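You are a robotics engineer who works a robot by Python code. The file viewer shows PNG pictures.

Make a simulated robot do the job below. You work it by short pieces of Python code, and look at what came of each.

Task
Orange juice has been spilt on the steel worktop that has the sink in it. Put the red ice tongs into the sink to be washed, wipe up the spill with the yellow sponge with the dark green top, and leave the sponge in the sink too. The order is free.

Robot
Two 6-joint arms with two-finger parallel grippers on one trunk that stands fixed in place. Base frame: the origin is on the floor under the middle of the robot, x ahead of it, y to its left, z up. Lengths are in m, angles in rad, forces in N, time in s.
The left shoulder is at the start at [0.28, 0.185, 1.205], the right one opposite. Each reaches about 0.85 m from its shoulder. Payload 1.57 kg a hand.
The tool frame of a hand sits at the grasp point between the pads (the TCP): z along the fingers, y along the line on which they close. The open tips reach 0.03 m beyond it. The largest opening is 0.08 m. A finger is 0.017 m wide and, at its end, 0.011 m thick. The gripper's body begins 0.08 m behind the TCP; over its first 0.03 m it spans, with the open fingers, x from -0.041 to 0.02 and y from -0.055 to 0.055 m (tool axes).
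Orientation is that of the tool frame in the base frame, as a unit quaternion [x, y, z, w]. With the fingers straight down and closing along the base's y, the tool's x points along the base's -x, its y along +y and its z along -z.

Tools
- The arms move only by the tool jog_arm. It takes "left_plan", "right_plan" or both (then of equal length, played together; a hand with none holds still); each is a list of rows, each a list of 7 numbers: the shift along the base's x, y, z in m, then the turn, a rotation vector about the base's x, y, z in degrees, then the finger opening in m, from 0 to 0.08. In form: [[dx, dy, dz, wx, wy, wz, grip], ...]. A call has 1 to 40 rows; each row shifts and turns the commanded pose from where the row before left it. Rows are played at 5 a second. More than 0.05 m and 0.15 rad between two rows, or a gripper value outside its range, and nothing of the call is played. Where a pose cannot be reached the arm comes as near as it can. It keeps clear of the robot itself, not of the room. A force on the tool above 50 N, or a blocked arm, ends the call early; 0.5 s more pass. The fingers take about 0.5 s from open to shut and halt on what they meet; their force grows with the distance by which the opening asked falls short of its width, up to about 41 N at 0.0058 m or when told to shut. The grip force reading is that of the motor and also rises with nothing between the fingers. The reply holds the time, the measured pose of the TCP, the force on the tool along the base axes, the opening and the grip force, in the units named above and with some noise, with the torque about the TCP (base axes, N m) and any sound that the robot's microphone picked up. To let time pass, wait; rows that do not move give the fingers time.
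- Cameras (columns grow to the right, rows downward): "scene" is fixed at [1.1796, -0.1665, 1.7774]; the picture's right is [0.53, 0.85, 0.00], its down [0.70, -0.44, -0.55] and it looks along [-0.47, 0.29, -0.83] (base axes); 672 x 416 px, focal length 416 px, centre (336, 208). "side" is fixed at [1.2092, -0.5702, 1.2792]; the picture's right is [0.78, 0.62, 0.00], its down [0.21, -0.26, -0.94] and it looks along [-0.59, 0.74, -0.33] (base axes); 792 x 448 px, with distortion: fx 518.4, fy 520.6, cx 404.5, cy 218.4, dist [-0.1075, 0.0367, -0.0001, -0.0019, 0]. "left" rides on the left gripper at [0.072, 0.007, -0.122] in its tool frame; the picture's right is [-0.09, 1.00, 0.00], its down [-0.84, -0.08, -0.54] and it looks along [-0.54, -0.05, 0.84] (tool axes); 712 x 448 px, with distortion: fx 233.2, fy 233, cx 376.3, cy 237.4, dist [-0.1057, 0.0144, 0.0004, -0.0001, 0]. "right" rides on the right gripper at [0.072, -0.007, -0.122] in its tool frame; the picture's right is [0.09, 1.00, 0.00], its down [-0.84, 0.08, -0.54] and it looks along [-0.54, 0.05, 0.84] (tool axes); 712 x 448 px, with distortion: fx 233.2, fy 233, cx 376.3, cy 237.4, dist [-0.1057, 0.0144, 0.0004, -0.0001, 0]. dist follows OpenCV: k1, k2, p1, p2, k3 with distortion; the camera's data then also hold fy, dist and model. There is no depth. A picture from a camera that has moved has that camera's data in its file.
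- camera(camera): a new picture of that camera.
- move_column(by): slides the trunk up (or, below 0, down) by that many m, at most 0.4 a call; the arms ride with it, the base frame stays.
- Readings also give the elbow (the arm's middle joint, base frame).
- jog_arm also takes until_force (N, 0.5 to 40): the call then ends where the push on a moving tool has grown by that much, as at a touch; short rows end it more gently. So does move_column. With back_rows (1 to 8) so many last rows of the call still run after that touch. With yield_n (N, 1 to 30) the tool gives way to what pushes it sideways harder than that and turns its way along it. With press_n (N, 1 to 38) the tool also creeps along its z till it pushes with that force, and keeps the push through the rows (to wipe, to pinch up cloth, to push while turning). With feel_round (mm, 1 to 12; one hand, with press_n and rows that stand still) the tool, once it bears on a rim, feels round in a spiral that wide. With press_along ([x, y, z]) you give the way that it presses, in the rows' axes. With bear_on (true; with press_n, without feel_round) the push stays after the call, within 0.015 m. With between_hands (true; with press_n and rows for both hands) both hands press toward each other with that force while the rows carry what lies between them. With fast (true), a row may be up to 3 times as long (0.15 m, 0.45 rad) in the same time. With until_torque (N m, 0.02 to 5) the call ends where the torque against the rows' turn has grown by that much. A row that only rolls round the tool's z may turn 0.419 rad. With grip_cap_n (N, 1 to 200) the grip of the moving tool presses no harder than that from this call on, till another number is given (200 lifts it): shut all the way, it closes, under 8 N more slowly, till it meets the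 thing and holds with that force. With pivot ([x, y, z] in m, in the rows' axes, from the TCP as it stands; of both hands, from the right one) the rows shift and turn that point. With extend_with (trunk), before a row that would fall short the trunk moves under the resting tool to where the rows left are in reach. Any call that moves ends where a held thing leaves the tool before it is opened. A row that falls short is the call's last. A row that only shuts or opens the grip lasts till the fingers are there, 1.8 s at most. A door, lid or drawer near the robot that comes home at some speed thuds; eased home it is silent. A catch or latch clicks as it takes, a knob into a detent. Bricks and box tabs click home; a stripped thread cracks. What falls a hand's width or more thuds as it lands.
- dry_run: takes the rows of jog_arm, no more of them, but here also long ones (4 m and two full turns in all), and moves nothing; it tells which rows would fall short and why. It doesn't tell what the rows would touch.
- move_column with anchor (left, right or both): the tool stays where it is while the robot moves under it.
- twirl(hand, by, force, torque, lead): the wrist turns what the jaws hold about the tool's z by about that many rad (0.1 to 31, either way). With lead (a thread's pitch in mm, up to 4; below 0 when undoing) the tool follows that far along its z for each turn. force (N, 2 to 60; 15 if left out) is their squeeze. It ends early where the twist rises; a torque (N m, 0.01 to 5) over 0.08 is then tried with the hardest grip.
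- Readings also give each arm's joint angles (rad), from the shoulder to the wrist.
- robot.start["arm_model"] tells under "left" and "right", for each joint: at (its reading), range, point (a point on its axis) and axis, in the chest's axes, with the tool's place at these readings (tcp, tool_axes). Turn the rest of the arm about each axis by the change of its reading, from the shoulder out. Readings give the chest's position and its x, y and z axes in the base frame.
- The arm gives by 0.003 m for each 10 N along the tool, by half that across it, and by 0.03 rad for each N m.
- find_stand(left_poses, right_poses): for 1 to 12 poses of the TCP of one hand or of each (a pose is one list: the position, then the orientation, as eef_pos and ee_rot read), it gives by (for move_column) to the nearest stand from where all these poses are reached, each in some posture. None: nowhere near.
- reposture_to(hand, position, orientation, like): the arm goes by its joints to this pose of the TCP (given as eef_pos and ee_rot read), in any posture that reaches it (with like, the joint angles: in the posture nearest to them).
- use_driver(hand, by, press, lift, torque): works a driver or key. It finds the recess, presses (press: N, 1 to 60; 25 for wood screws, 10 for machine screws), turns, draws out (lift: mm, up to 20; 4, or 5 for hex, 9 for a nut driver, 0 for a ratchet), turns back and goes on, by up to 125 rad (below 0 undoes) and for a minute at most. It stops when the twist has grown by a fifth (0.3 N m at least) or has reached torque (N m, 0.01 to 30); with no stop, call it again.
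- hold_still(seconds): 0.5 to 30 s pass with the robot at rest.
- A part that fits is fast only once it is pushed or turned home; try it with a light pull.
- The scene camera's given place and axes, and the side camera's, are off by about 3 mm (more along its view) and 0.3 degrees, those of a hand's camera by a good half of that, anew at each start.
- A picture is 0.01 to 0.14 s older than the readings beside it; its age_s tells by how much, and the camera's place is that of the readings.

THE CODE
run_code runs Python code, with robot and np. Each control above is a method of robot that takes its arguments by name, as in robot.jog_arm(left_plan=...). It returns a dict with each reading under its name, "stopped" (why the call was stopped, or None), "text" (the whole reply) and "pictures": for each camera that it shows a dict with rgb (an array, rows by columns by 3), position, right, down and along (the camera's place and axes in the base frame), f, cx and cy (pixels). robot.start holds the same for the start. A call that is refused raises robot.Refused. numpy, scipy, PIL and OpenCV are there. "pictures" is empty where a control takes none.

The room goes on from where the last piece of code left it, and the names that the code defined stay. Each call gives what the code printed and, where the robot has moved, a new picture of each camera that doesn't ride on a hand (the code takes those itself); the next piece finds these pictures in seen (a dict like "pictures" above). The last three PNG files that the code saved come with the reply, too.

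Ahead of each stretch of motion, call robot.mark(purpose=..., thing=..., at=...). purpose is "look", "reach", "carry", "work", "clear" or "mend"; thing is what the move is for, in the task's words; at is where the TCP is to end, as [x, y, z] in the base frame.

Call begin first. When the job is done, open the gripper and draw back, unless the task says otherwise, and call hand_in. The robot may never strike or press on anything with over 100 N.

Request:
begin()

```text
The code runs in /workdir/runs/start0.
time: 0.0
left_eef_pos: [0.523, 0.3442, 1.2071]
left_ee_rot: [0.0, 1.0, 0.0, 0.0]
left_wrist_force: [0.9, 0.8, 0.3]
left_moment: [-0.02, 0.02, 0.0]
left_width: 0.0798
left_grip_force: 0.0
left_joint angles: [0.579, -0.063, 0.0, 2.112, 0.0, 1.093, -0.579]
left_elbow: [0.2912, 0.1937, 1.535]
right_eef_pos: [0.6008, -0.0838, 1.2303]
right_ee_rot: [0.001, 1.0, 0.0, 0.001]
right_wrist_force: [-0.4, 0.4, -0.5]
right_moment: [0.03, -0.01, -0.02]
right_width: 0.0801
right_grip_force: 0.0
right_joint angles: [-0.309, 0.049, 0.0, 1.904, 0.0, 1.187, 0.311]
right_elbow: [0.3288, -0.168, 1.5316]
trunk travel left (down, up): [-0.8, 0.19]
chest position: [0.2785, 0.0012, 1.2046]
chest axes: [[1.0, -0.0002, -0.0001], [0.0002, 1.0, 0.0], [0.0001, 0.0, 1.0]]
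at 0 s; pictures: scene, side
```

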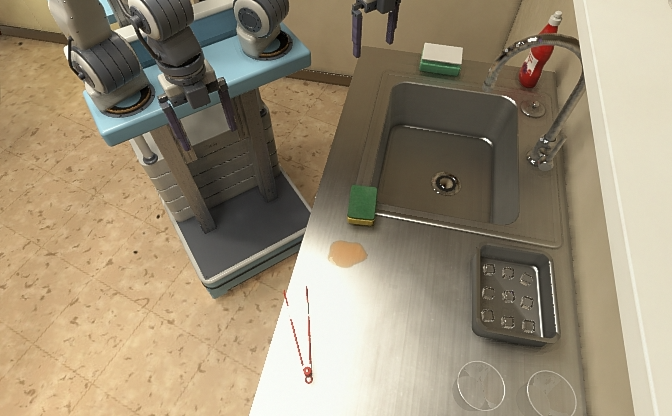

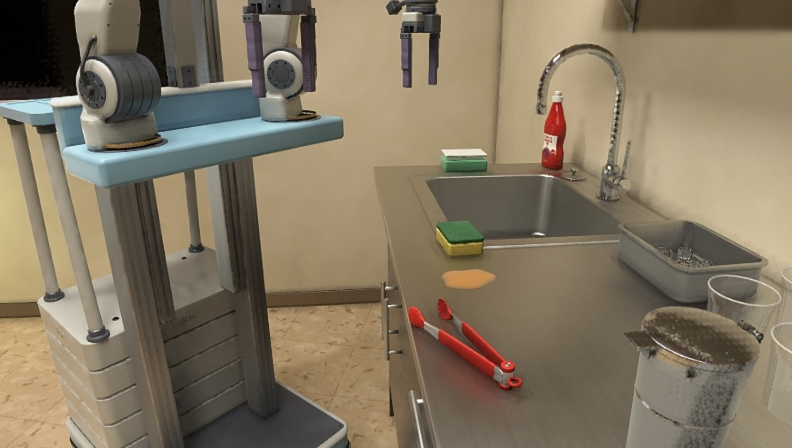

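```python
from PIL import Image
import cv2
print(robot.start.keys())
P={}
for k,v in robot.start['pictures'].items():
    P[k]=v
for c in ['left','right']:
    r=robot.camera(camera=c); P[c]=r['pictures'][c]
for k,v in P.items():
    print(k,{a:b for a,b in v.items() if a!='rgb'}, v['rgb'].shape)
def save(p,name,box=None,s=2):
    im=Image.fromarray(p['rgb'])
    if box: im=im.crop(box)
    im=im.resize((int(im.width*s),int(im.height*s)),Image.LANCZOS); im.save(name)
save(P['left'],'l.png');save(P['right'],'r.png');save(P['scene'],'s.png')
print(robot.start['arm_model'])
```

```text
dict_keys(['stopped', 'text', 'time', 'left_eef_pos', 'left_ee_rot', 'left_wrist_force', 'left_moment', 'left_width', 'left_grip_force', 'left_joint angles', 'left_elbow', 'right_eef_pos', 'right_ee_rot', 'right_wrist_force', 'right_moment', 'right_width', 'right_grip_force', 'right_joint angles', 'right_elbow', 'trunk travel left (down, up)', 'chest position', 'chest axes', 'pictures', 'arm_model'])
scene {'position': array([ 1.1796, -0.1665,  1.7774]), 'right': array([0.5322, 0.8466, 0.    ]), 'down': array([ 0.7047, -0.4429, -0.5543]), 'along': array([-0.4693,  0.295 , -0.8323]), 'f': 416.5, 'cx': 336.0, 'cy': 208.0, 'age_s': 0.045} (416, 672, 3)
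right {'position': array([ 0.5273, -0.0906,  1.3516]), 'right': array([-0.089,  0.996, -0.   ]), 'down': array([0.8365, 0.0748, 0.5429]), 'along': array([ 0.5408,  0.0483, -0.8398]), 'f': 233.2, 'cx': 376.3, 'cy': 237.4, 'fy': 233.0, 'dist': array([-1.057e-01,  1.440e-02,  4.000e-04, -1.000e-04,  0.000e+00]), 'model': 'radial', 'age_s': 0.049} (448, 712, 3)
left {'position': array([0.4497, 0.3504, 1.3289]), 'right': array([ 9.290e-02,  9.957e-01, -5.000e-04]), 'down': array([ 0.8372, -0.0779,  0.5413]), 'along': array([ 0.5389, -0.0507, -0.8409]), 'f': 233.2, 'cx': 376.3, 'cy': 237.4, 'fy': 233.0, 'dist': array([-1.057e-01,  1.440e-02,  4.000e-04, -1.000e-04,  0.000e+00]), 'model': 'radial', 'age_s': 0.037} (448, 712, 3)
side {'position': array([ 1.2092, -0.5702,  1.2792]), 'right': array([0.7818, 0.6235, 0.    ]), 'down': array([ 0.2074, -0.2601, -0.943 ]), 'along': array([-0.588 ,  0.7373, -0.3327]), 'f': 518.4, 'cx': 404.5, 'cy': 218.4, 'fy': 520.6, 'dist': array([-1.075e-01,  3.670e-02, -1.000e-04, -1.900e-03,  0.000e+00]), 'model': 'radial', 'age_s': 0.036} (448, 792, 3)
{'left': {'at': [0.57997, -0.06231, 0.0, 2.11185, -0.00017, 1.09205, -0.58015], 'range': [[-1.95477, 1.95477], [-0.31416, 2.70526], [0.0, 0.0], [0.03491, 2.56563], [-2.86234, 2.86234], [-2.00713, 2.00713], [-3.00197, 3.00197]], 'point': [[-0.0001, 0.185, -0.0999], [-0.0001, 0.185, 0.0001], [-0.0052, 0.1816, 0.0985], [0.0124, 0.1932, 0.3303], [0.0953, 0.2475, 0.3188], [0.2424, 0.3439, 0.2276], [0.2424, 0.3439, 0.1576]], 'axis': [[-0.0001, 0.0, 1.0], [-0.548, 0.8365, 0.0], [0.0, 0.0, 0.0], [-0.548, 0.8365, 0.0], [-0.7425, -0.4864, 0.4606], [-0.548, 0.8365, 0.0001], [0.0, -0.0001, 1.0]], 'slides': [False, False, False, False, False, False, False], 'tcp': [0.2424, 0.3439, 0.0026], 'tool_axes': [[-1.0, 0.0002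, 0.0], [0.0002, 1.0, 0.0001], [0.0, 0.0001, -1.0]]}, 'right': {'at': [-0.30892, 0.04957, 0.0, 1.9045, -0.00017, 1.18647, 0.31067], 'range': [[-1.95477, 1.95477], [-0.31416, 2.70526], [0.0, 0.0], [0.03491, 2.56563], [-2.86234, 2.86234], [-2.00713, 2.00713], [-3.00197, 3.00197]], 'point': [[-0.0001, -0.185, -0.0999], [-0.0001, -0.185, 0.0001], [0.0046, -0.1835, 0.0986], [0.0491, -0.1693, 0.3266], [0.1442, -0.139, 0.3246], [0.3193, -0.0831, 0.2505], [0.3193, -0.0831, 0.1805]], 'axis': [[0.0001, 0.0, -1.0], [-0.3041, 0.9526, 0.0], [0.0, 0.0, 0.0], [-0.3041, 0.9526, 0.0], [0.8836, 0.282, -0.3739], [-0.3042, 0.9526, -0.0001], [0.0012, 0.0002, -1.0]], 'slides': [False, False, False, False, False, False, False], 'tcp': [0.3195, -0.083, 0.0255], 'tool_axes': [[-1.0, 0.0016, -0.0012], [0.0016, 1.0, 0.0002], [0.0012, 0.0002, -1.0]]}}
at 0 s; pictures: l.png, r.png, s.png
```

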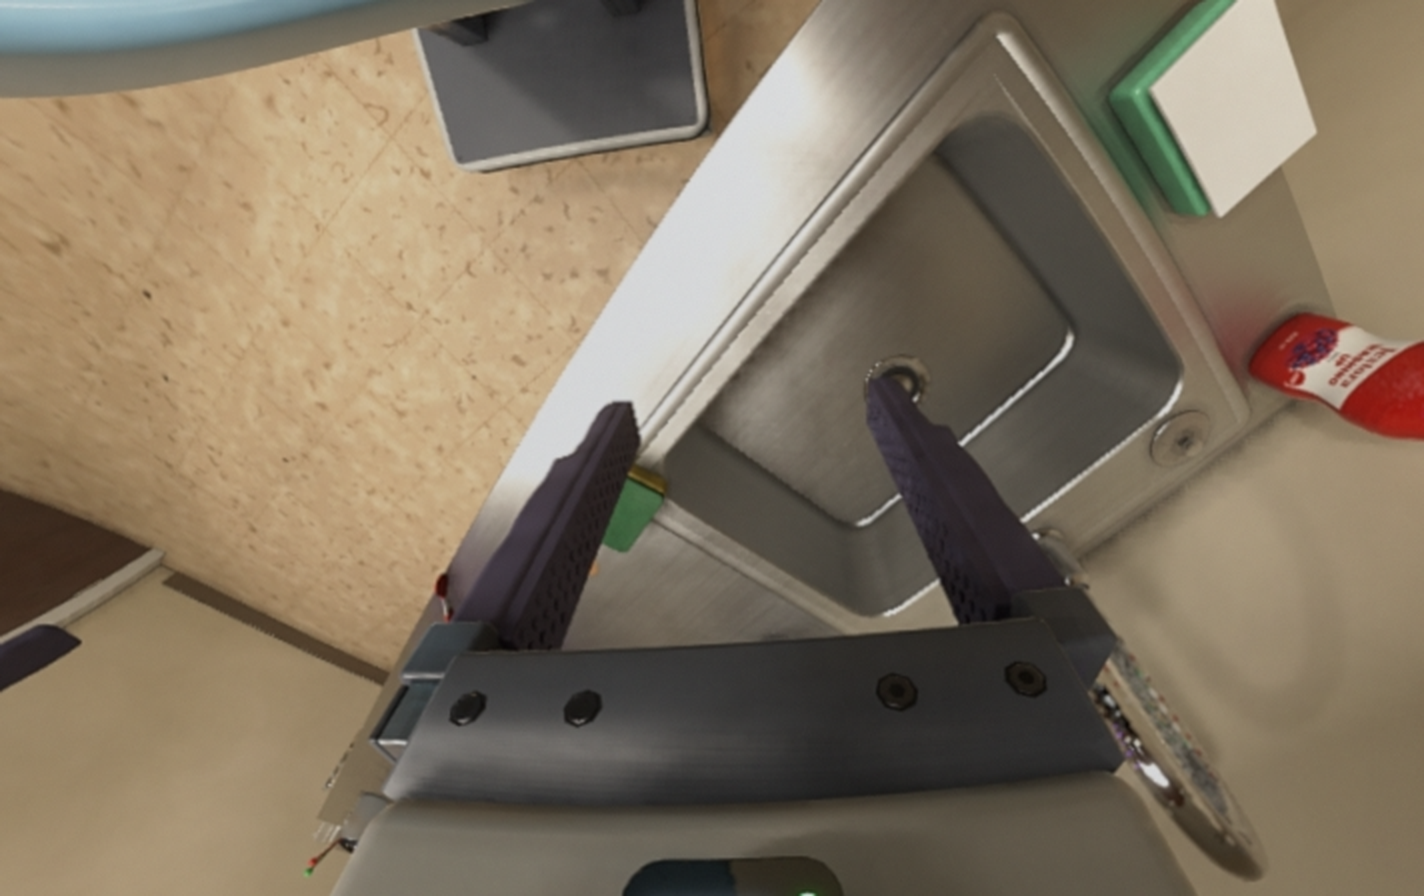

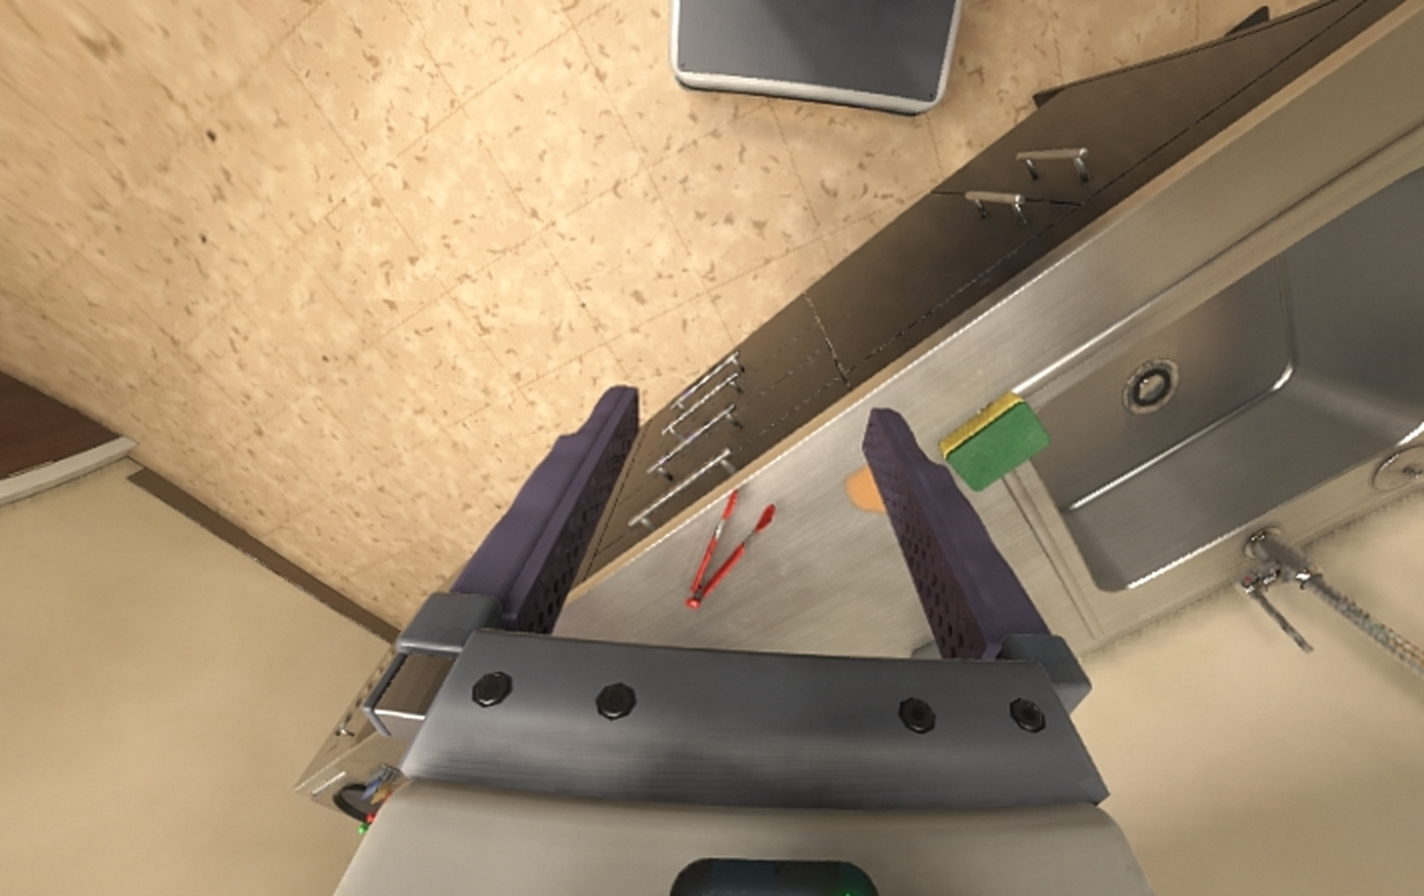

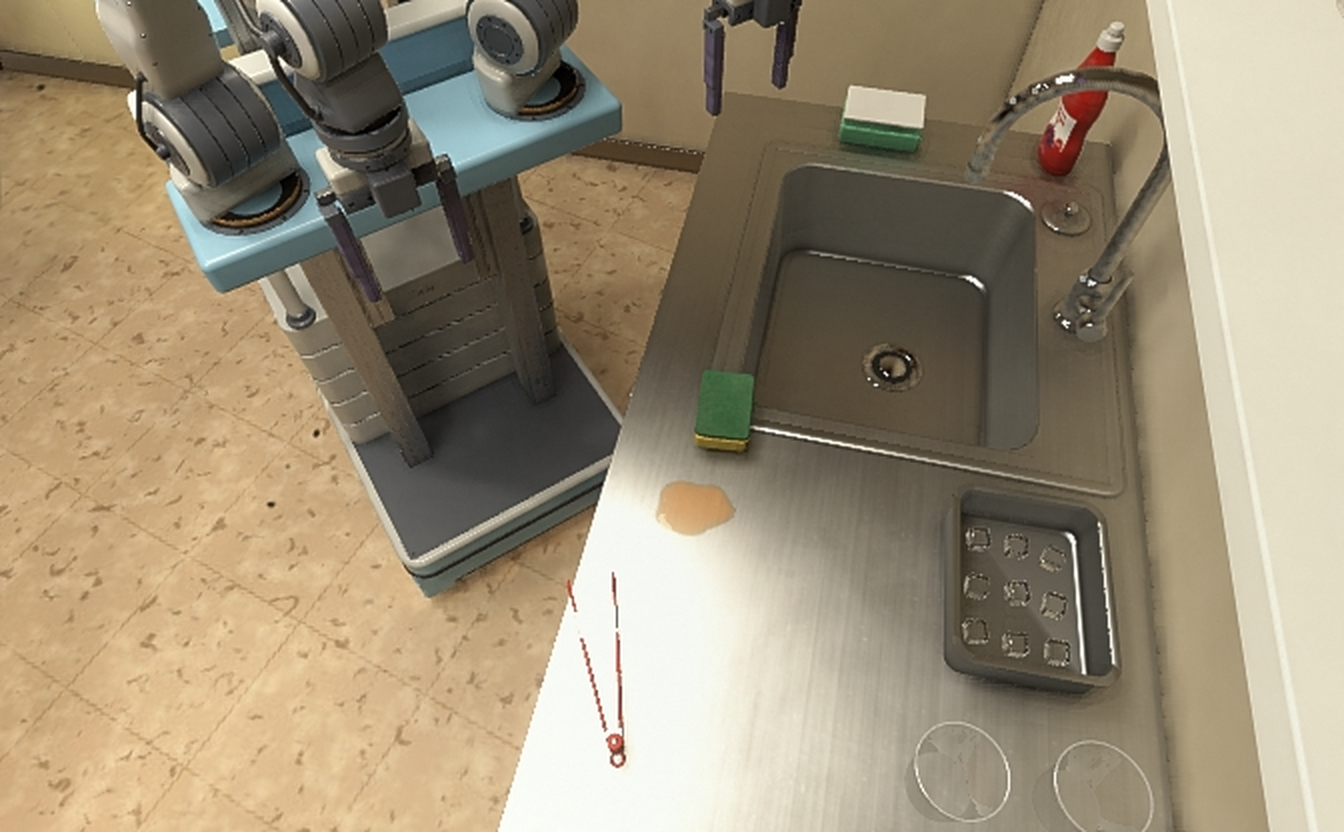

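```python
from PIL import ImageDraw
def ray(p,uv):
    K=np.array([[p['f'],0,p['cx']],[0,p.get('fy',p['f']),p['cy']],[0,0,1]])
    d=p.get('dist',np.zeros(5))
    n=cv2.undistortPointsIter(np.array([[uv]],float),K,np.array(d,float),None,None,(3,100,1e-9))[0,0]
    v=p['right']*n[0]+p['down']*n[1]+p['along']
    return np.array(p['position']),v/np.linalg.norm(v)
def onz(p,uv,z):
    o,v=ray(p,uv); return o+v*(z-o[2])/v[2]
def proj(p,X):
    X=np.atleast_2d(np.array(X,float))-p['position']
    c=np.stack([X@p['right'],X@p['down'],X@p['along']],1)
    K=np.array([[p['f'],0,p['cx']],[0,p.get('fy',p['f']),p['cy']],[0,0,1]])
    d=p.get('dist',np.zeros(5))
    return cv2.projectPoints(c,np.zeros(3),np.zeros(3),K,np.array(d,float))[0][:,0]
def tri(*obs):
    A=np.zeros((3,3));b=np.zeros(3);rs=[]
    for p,uv in obs:
        o,v=ray(p,uv);M=np.eye(3)-np.outer(v,v);A+=M;b+=M@o;rs.append((o,M))
    X=np.linalg.solve(A,b)
    return X,[round(float(np.linalg.norm(M@(X-o))),4) for o,M in rs]
def crop(p,box,s,step=10,pts=None):
    im=Image.fromarray(p['rgb']).crop(box); im=im.resize((im.width*s,im.height*s),Image.BICUBIC)
    d=ImageDraw.Draw(im)
    for x in range((box[0]//step+1)*step,box[2],step):
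        X=(x-box[0]+.5)*s; d.line([X,0,X,8],fill='cyan'); d.text((X+2,8),str(x),fill='cyan')
    for y in range((box[1]//step+1)*step,box[3],step):
        Y=(y-box[1]+.5)*s; d.line([0,Y,8,Y],fill='cyan'); d.text((10,Y-5),str(y),fill='cyan')
    if pts is not None:
        for u,v in proj(p,pts):
            X=(u-box[0]+.5)*s;Y=(v-box[1]+.5)*s; d.ellipse([X-3,Y-3,X+3,Y+3],outline='magenta')
    return im
crop(P['scene'],(260,170,400,400),5).save('a.png')
crop(P['side'],(390,205,540,400),6).save('b.png')
crop(P['right'],(330,180,540,320),6).save('c.png')
```

```text
at 0 s; pictures: a.png, b.png, c.png
```

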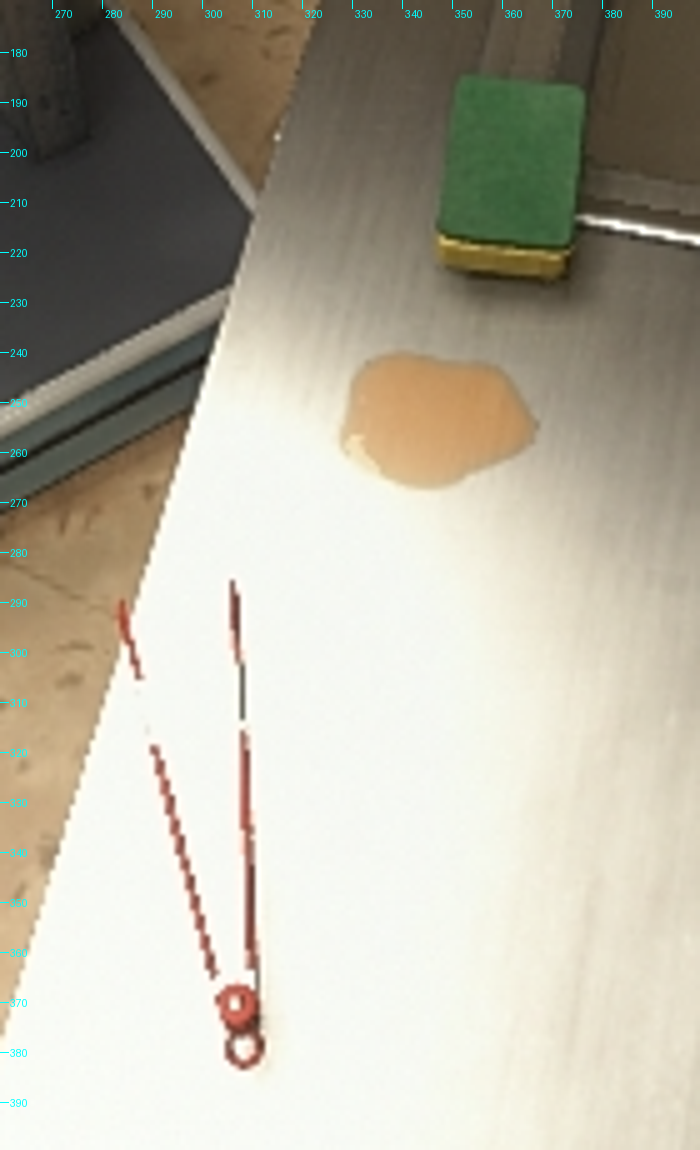

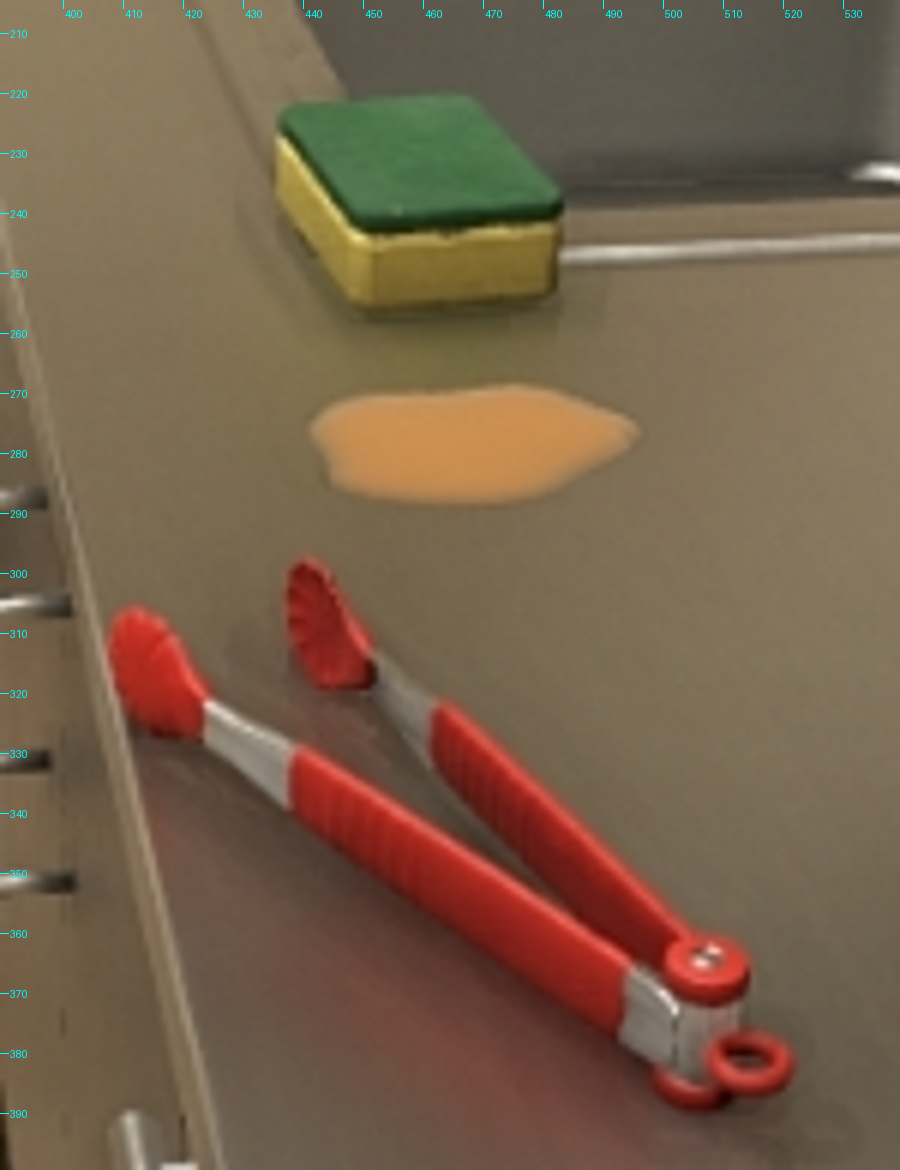

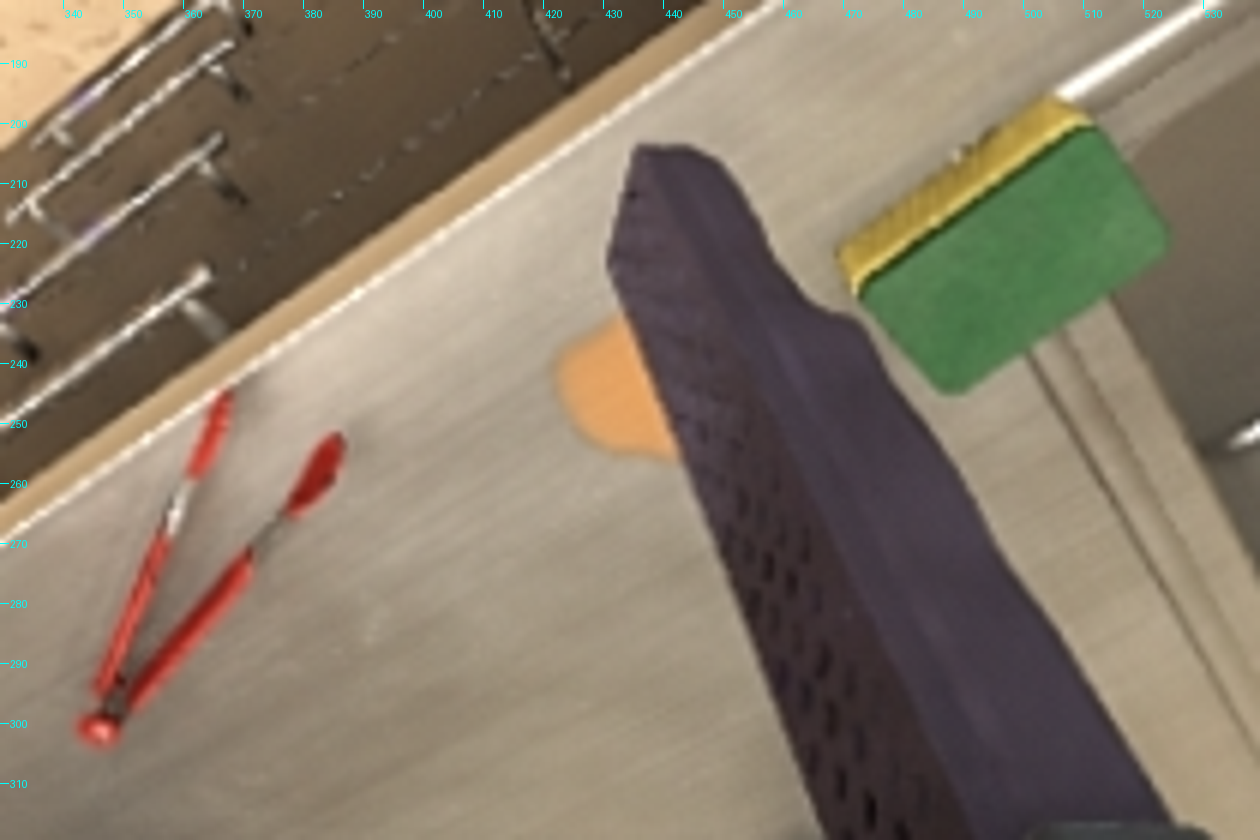

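```python
S,D,R,L=P['scene'],P['side'],P['right'],P['left']
np.set_printoptions(precision=4,suppress=True)
print('hinge top',tri((S,(306.8,370)),(D,(507,364)),(R,(346.3,301.3))))
print('ring',tri((S,(308.2,379)),(D,(514.5,381.3))))
print('tipA',tri((S,(284,289.5)),(D,(410,307)),(R,(367.3,245))))
print('tipB',tri((S,(306.2,285.5)),(D,(439.5,298.5)),(R,(385.5,251.7))))
print('spill tip',tri((S,(367,254.5)),(D,(496,276))))
print('sp near-left',tri((S,(346.8,216.3)),(D,(449,241)),(R,(472,229))))
print('sp near-right',tri((S,(374,219)),(D,(484,238.5)),(R,(487.5,246.5))))
print('sp far-right',tri((S,(377,186.5)),(D,(467.5,220)),(R,(525.5,220))))
print('sp far-left',tri((S,(351,184)),(D,(435,222)),(R,(511.5,200))))
print('drain',tri((S,(445.5,183.5)),(L,(449,190)),(R,(575,193))))
crop(S,(350,30,600,260),5).save('a.png')
crop(D,(400,130,700,280),4).save('b.png')
crop(L,(300,0,660,330),4,step=20).save('c.png')
```

```text
hinge top (array([ 0.9956, -0.1213,  0.9391]), [0.0058, 0.0022, 0.0054])
ring (array([ 1.0063, -0.1202,  0.9185]), [0.0014, 0.0014])
tipA (array([ 0.8225, -0.0782,  0.9302]), [0.0042, 0.0031, 0.0064])
tipB (array([ 0.8396, -0.034 ,  0.9292]), [0.0053, 0.0043, 0.0087])
spill tip (array([0.8386, 0.1364, 0.9019]), [0.0027, 0.0027])
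sp near-left (array([0.7486, 0.1316, 0.9456]), [0.0062, 0.0026, 0.0045])
sp near-right (array([0.7892, 0.1816, 0.9449]), [0.0068, 0.0028, 0.0048])
sp far-right (array([0.7167, 0.2418, 0.946 ]), [0.0072, 0.0023, 0.0055])
sp far-left (array([0.6761, 0.1913, 0.9472]), [0.0068, 0.0024, 0.005])
drain (array([0.7018, 0.5281, 0.7412]), [0.0081, 0.0085, 0.0079])
at 0 s; pictures: a.png, b.png, c.png
```

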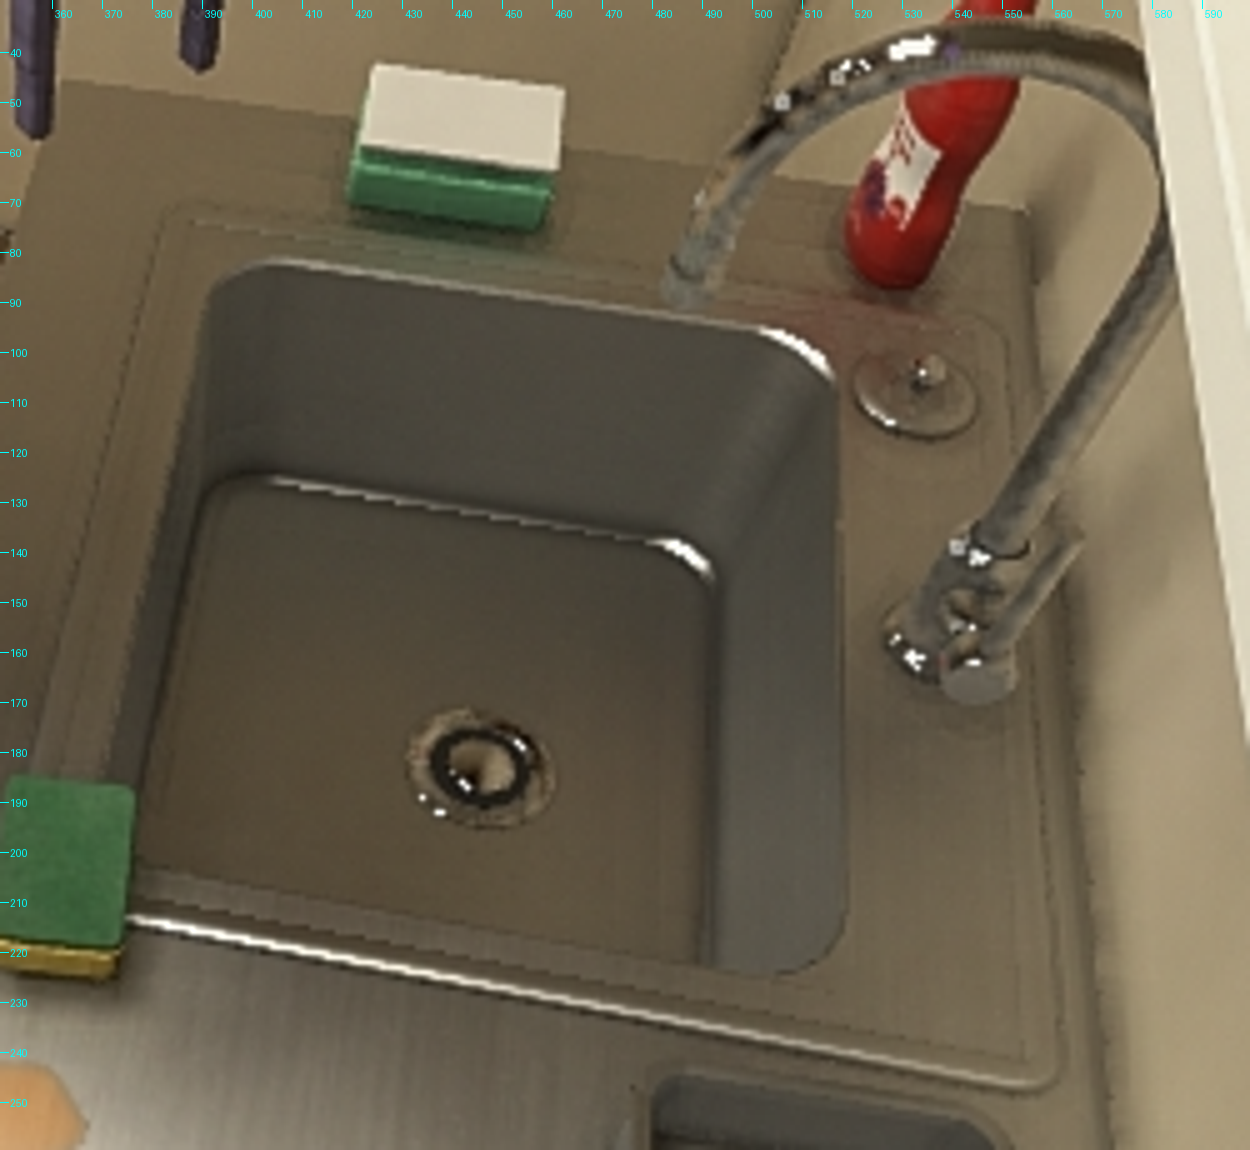

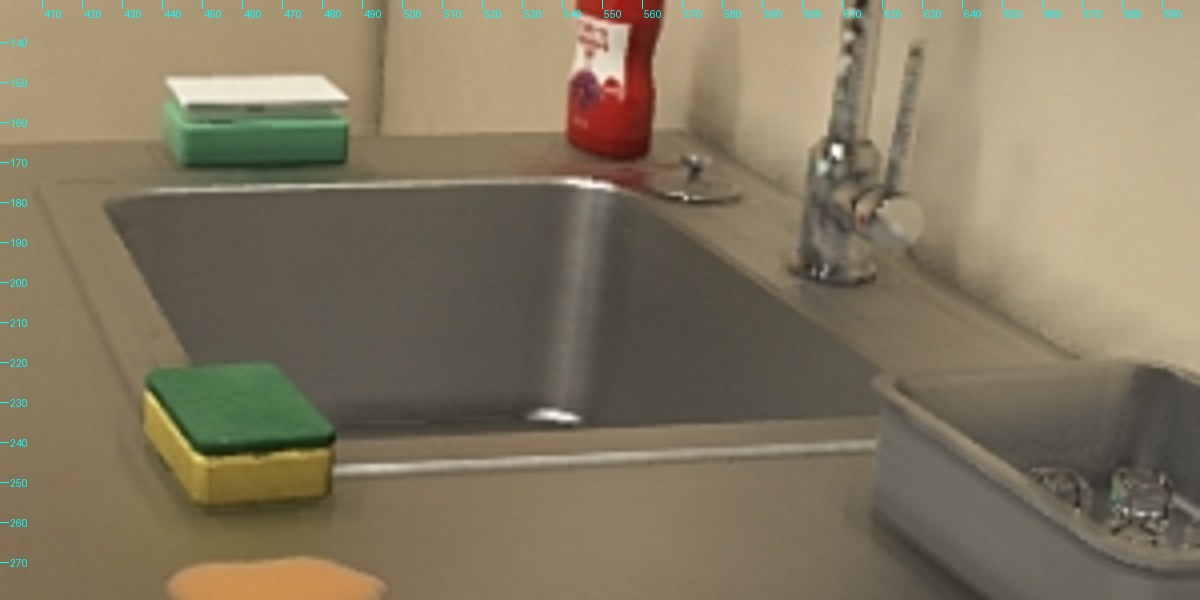

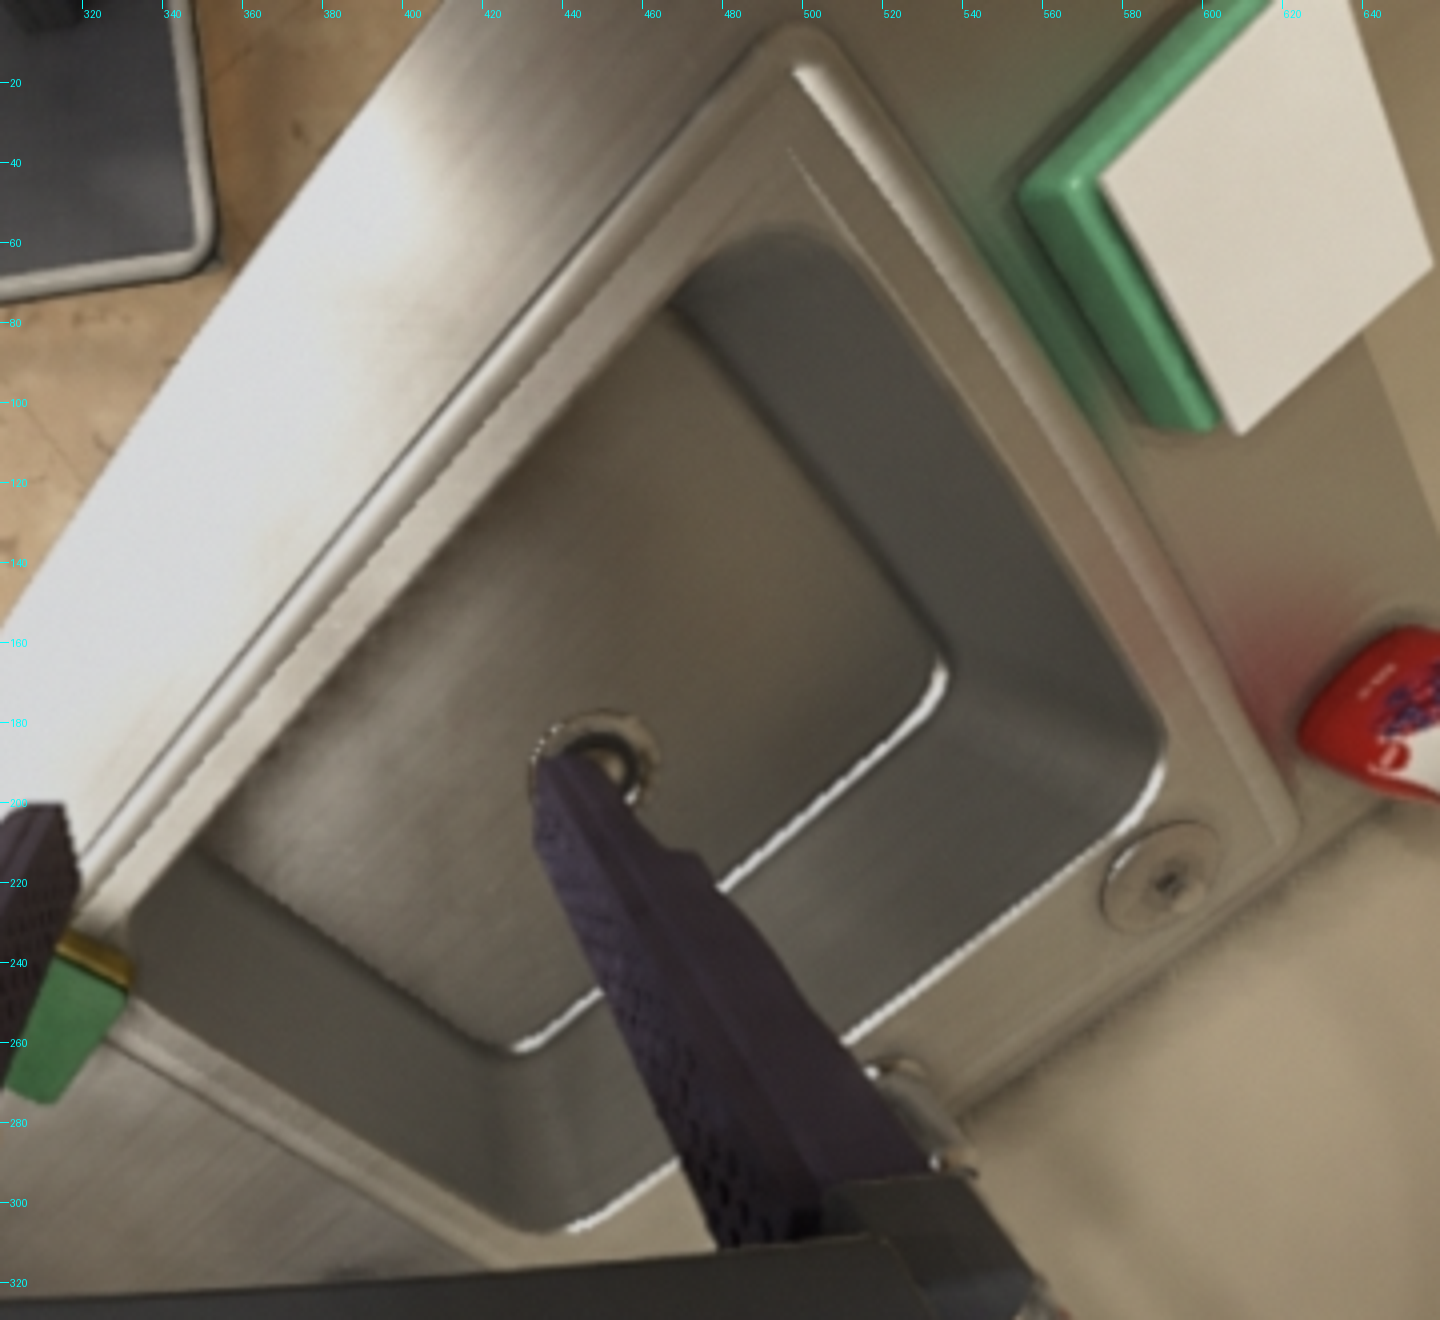

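```python
from scipy.optimize import least_squares
from scipy.spatial.transform import Rotation as Rot
obs={
'hinge':dict(scene=(306.8,370),side=(507,364),right=(346.3,301.3)),
'ring':dict(scene=(308.2,379),side=(514.5,381.3)),
'tipA':dict(scene=(284,289.5),side=(410,307),right=(367.3,245)),
'tipB':dict(scene=(306.2,285.5),side=(439.5,298.5),right=(385.5,251.7)),
'spill':dict(scene=(367,254.5),side=(496,276)),
's_nl':dict(scene=(346.8,216.3),side=(449,241),right=(472,229)),
's_nr':dict(scene=(374,219),side=(484,238.5),right=(487.5,246.5),left=(311.5,276.5)),
's_fr':dict(scene=(377,186.5),side=(467.5,220),right=(525.5,220),left=(332,247)),
's_fl':dict(scene=(351,184),side=(435,222),right=(511.5,200)),
'drain':dict(scene=(445.5,183.5),left=(449,191),right=(575,193)),
'plug':dict(scene=(534.5,104),left=(592,220),side=(573,169.5)),
'w1':dict(scene=(421,58.3),left=(574,44),side=(445.5,155.5)),
'w2':dict(scene=(461,63.4),left=(609.5,108.3),side=(486.3,154)),
'w3':dict(scene=(462.5,47),left=(658,65.3),side=(480,148)),
}
def adj(p,d):
    q=dict(p);Rm=Rot.from_rotvec(d[3:]).as_matrix()
    q['position']=p['position']+d[:3]
    for k in ['right','down','along']: q[k]=Rm@p[k]
    return q
cams=['scene','side','left','right']
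names=list(obs)
X0=np.array([tri(*[(P[c],uv) for c,uv in obs[n].items()])[0] for n in names])
def res(x):
    d=x[:24].reshape(4,6);X=x[24:].reshape(-1,3);r=[]
    Q={c:adj(P[c],d[i]) for i,c in enumerate(cams)}
    for i,n in enumerate(names):
        for c,uv in obs[n].items(): r+=list((proj(Q[c],X[i])[0]-uv)/0.7)
    for i,c in enumerate(cams):
        k=1 if i<2 else .6
        r+=list(d[i,:3]/(.003*k))+list(d[i,3:]/(np.radians(.3)*k))
    return np.array(r)
sol=least_squares(res,np.r_[np.zeros(24),X0.ravel()],loss='soft_l1')
dd=sol.x[:24].reshape(4,6);print(dd, np.abs(res(sol.x)).max())
X=dict(zip(names,sol.x[24:].reshape(-1,3)))
for n in names: print(n,X[n])
Q={c:adj(P[c],dd[i]) for i,c in enumerate(cams)}
def top(p,z,x0=.3,x1=1.3,y0=-.3,y1=.9,s=1000,grid=.1):
    xs=np.arange(x1,x0,-1/s);ys=np.arange(y1,y0,-1/s)
    XX,YY=np.meshgrid(xs,ys,indexing='ij')
    pts=np.stack([XX.ravel(),YY.ravel(),np.full(XX.size,z)],1)
    C=pts-p['position'];c=np.stack([C@p['right'],C@p['down'],C@p['along']],1)
    a=c[:,0]/c[:,2];b=c[:,1]/c[:,2];r2=a*a+b*b;d=p.get('dist',np.zeros(5))
    k=1+d[0]*r2+d[1]*r2*r2
    u=p['f']*(a*k+2*d[2]*a*b+d[3]*(r2+2*a*a))+p['cx'];v=p.get('fy',p['f'])*(b*k+d[2]*(r2+2*b*b)+2*d[3]*a*b)+p['cy']
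    u[c[:,2]<=0]=-10
    im=cv2.remap(p['rgb'],u.reshape(XX.shape).astype('f4'),v.reshape(XX.shape).astype('f4'),cv2.INTER_CUBIC)
    im=Image.fromarray(im);dr=ImageDraw.Draw(im)
    if grid:
      for x in np.arange(np.ceil(x0/grid)*grid,x1,grid):
        Y=(x1-x)*s;dr.line([0,Y,im.width,Y],fill=(0,200,200));dr.text((2,Y+1),'x%.2f'%x,fill='blue')
      for y in np.arange(np.ceil(y0/grid)*grid,y1,grid):
        Y=(y1-y)*s;dr.line([Y,0,Y,im.height],fill=(0,200,200));dr.text((Y+2,2),'y%.2f'%y,fill='blue')
    return im
top(Q['scene'],.91).save('a.png');top(Q['left'],.91).save('b.png');top(Q['side'],.91).save('c.png')
```

```text
[[ 0.     -0.0013 -0.0014 -0.0087 -0.0016 -0.0024]
 [-0.0013 -0.0015  0.0001 -0.0031  0.0048 -0.0008]
 [ 0.0007  0.0007  0.0006  0.0044 -0.0039  0.0021]
 [-0.0003  0.0003 -0.0001 -0.0014  0.0007  0.0074]] 5.421843310587146
hinge [ 0.9952 -0.1242  0.938 ]
ring [ 1.0081 -0.1293  0.9234]
tipA [ 0.8241 -0.0816  0.9322]
tipB [ 0.8423 -0.0377  0.9325]
spill [0.843  0.125  0.9061]
s_nl [0.7478 0.1285 0.944 ]
s_nr [0.7886 0.1775 0.9441]
s_fr [0.7155 0.2384 0.9439]
s_fl [0.6755 0.1876 0.9459]
drain [0.7035 0.5294 0.7345]
plug [0.7105 0.7999 0.9297]
w1 [0.3999 0.6284 0.9597]
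w2 [0.4836 0.714  0.9603]
w3 [0.427  0.7704 0.9606]
at 0 s; pictures: a.png, b.png, c.png
```

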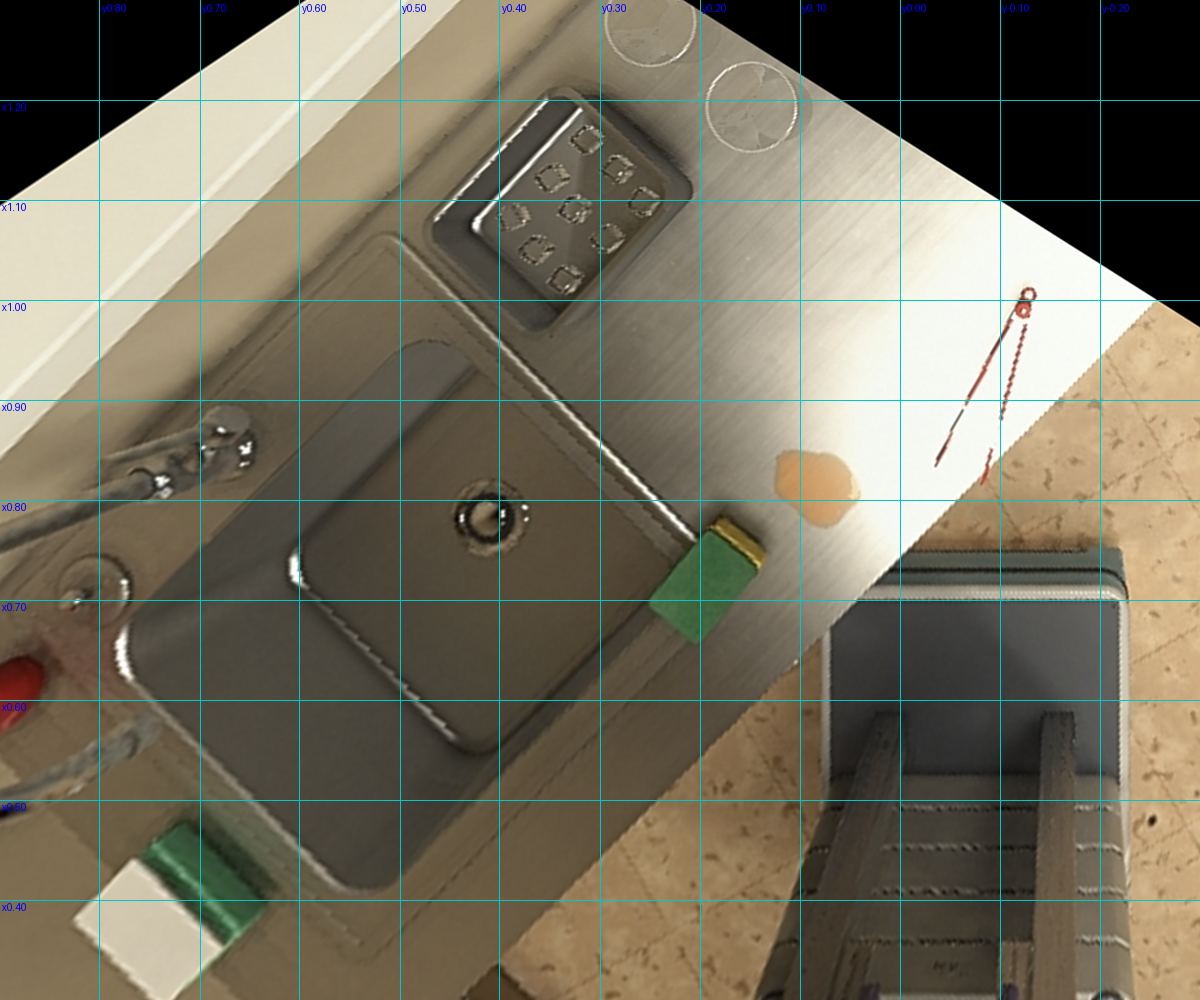

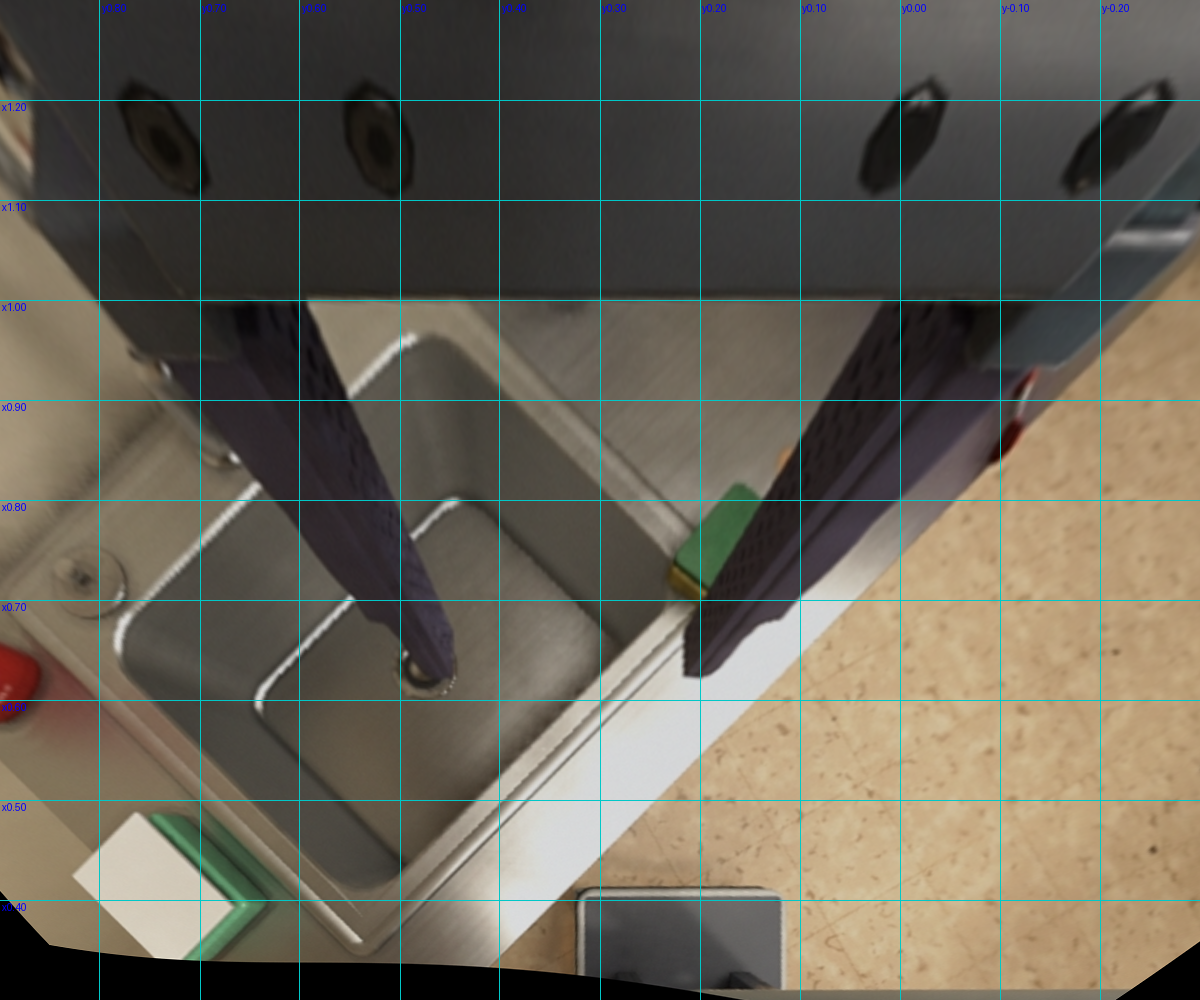

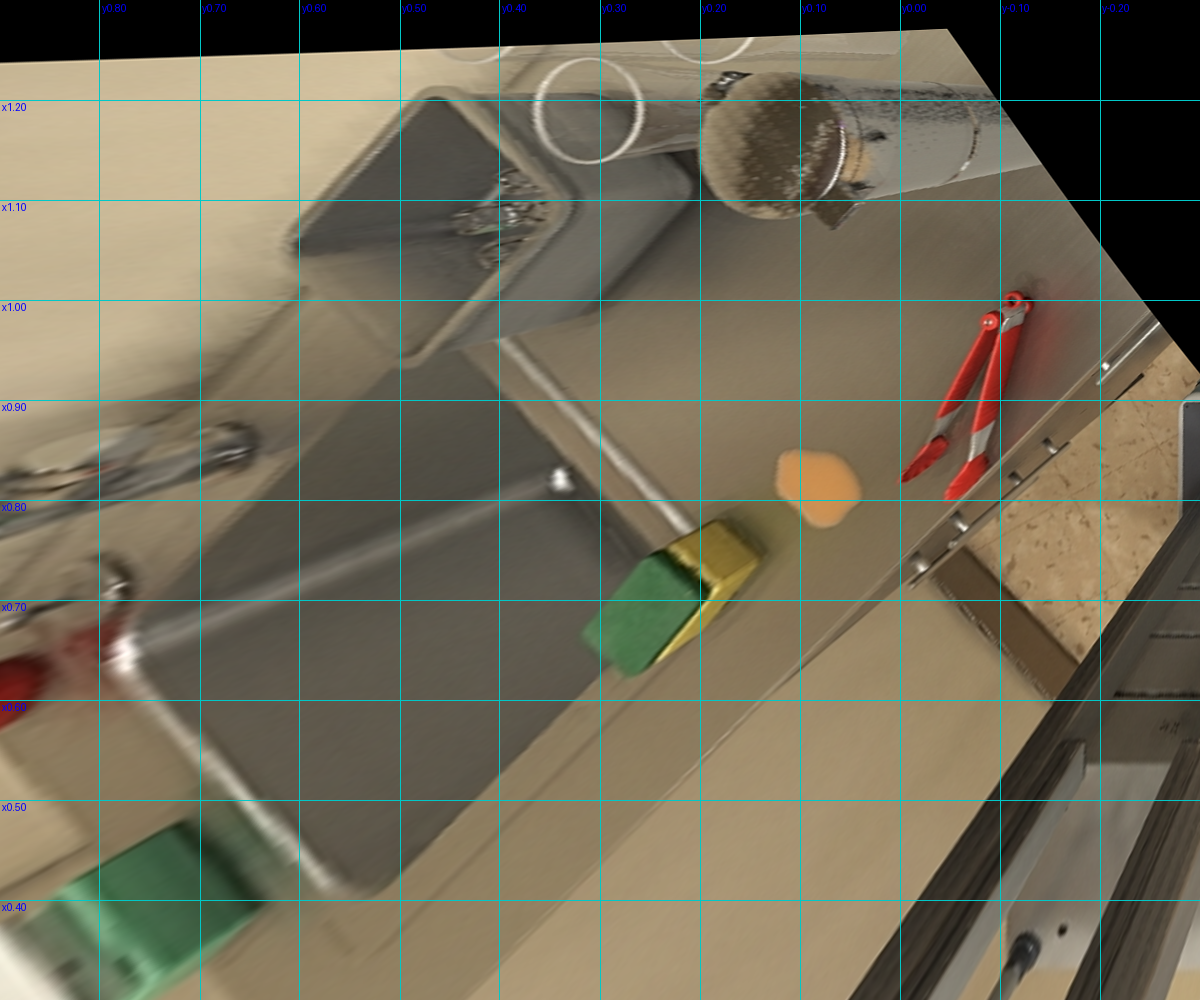

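```python
S,D,R,L=Q['scene'],Q['side'],Q['right'],Q['left']
print('spout',tri((S,(486,89)),(D,(541,113))))
print('tapbase',tri((S,(534,160)),(D,(608,197))))
for z in [.735,.745]:
    print(z,[onz(S,uv,z) for uv in [(392,126),(491,141),(490,220)]],[onz(L,uv,z) for uv in [(538,166),(426,263)]])
def Rtool(psi,tilt):
    # fingers down, leaning by tilt toward heading psi
    return Rot.from_euler('z',psi,degrees=True)*Rot.from_euler('y',-tilt,degrees=True)*Rot.from_quat([0,1,0,0])
print(Rtool(-22,30).as_matrix())
for t in [20,25,30]:
    print(t,robot.find_stand(left_poses=[[.925,-.097,.945]+list(Rtool(-22,t).as_quat()),[.915,-.093,1.02]+list(Rtool(-22,t).as_quat()),[.75,.42,.77]+list(Rtool(0,t).as_quat())])['text'])
top(S,.74,.35,1.0,.15,.85,s=1400).save('a.png')
im=Image.new('RGB',(1500,1000))
for i,p in enumerate([S,R]):
    im.paste(top(p,.932,.78,1.03,-.18,.0,s=4000,grid=.02),(i*750,0))
im.save('b.png')
crop(D,(220,0,660,200),3,step=20).save('c.png')
```

```text
spout (array([0.7211, 0.5295, 1.1181]), [0.0014, 0.0014])
tapbase (array([0.8553, 0.6557, 0.9162]), [0.0022, 0.0022])
0.735 [array([0.4162, 0.5339, 0.735 ]), array([0.6495, 0.7705, 0.735 ]), array([0.8755, 0.5496, 0.735 ])] [array([0.6474, 0.7716, 0.735 ]), array([0.9502, 0.4726, 0.735 ])]
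0.745 [array([0.4236, 0.5272, 0.745 ]), array([0.6546, 0.7615, 0.745 ]), array([0.8785, 0.5427, 0.745 ])] [array([0.6441, 0.7645, 0.745 ]), array([0.9418, 0.4705, 0.745 ])]
[[-0.803   0.3746  0.4636]
 [ 0.3244  0.9272 -0.1873]
 [-0.5     0.     -0.866 ]]
20 by: None
25 by: None
30 by: -0.1
at 0 s; pictures: scene, side, a.png, b.png, c.png
```

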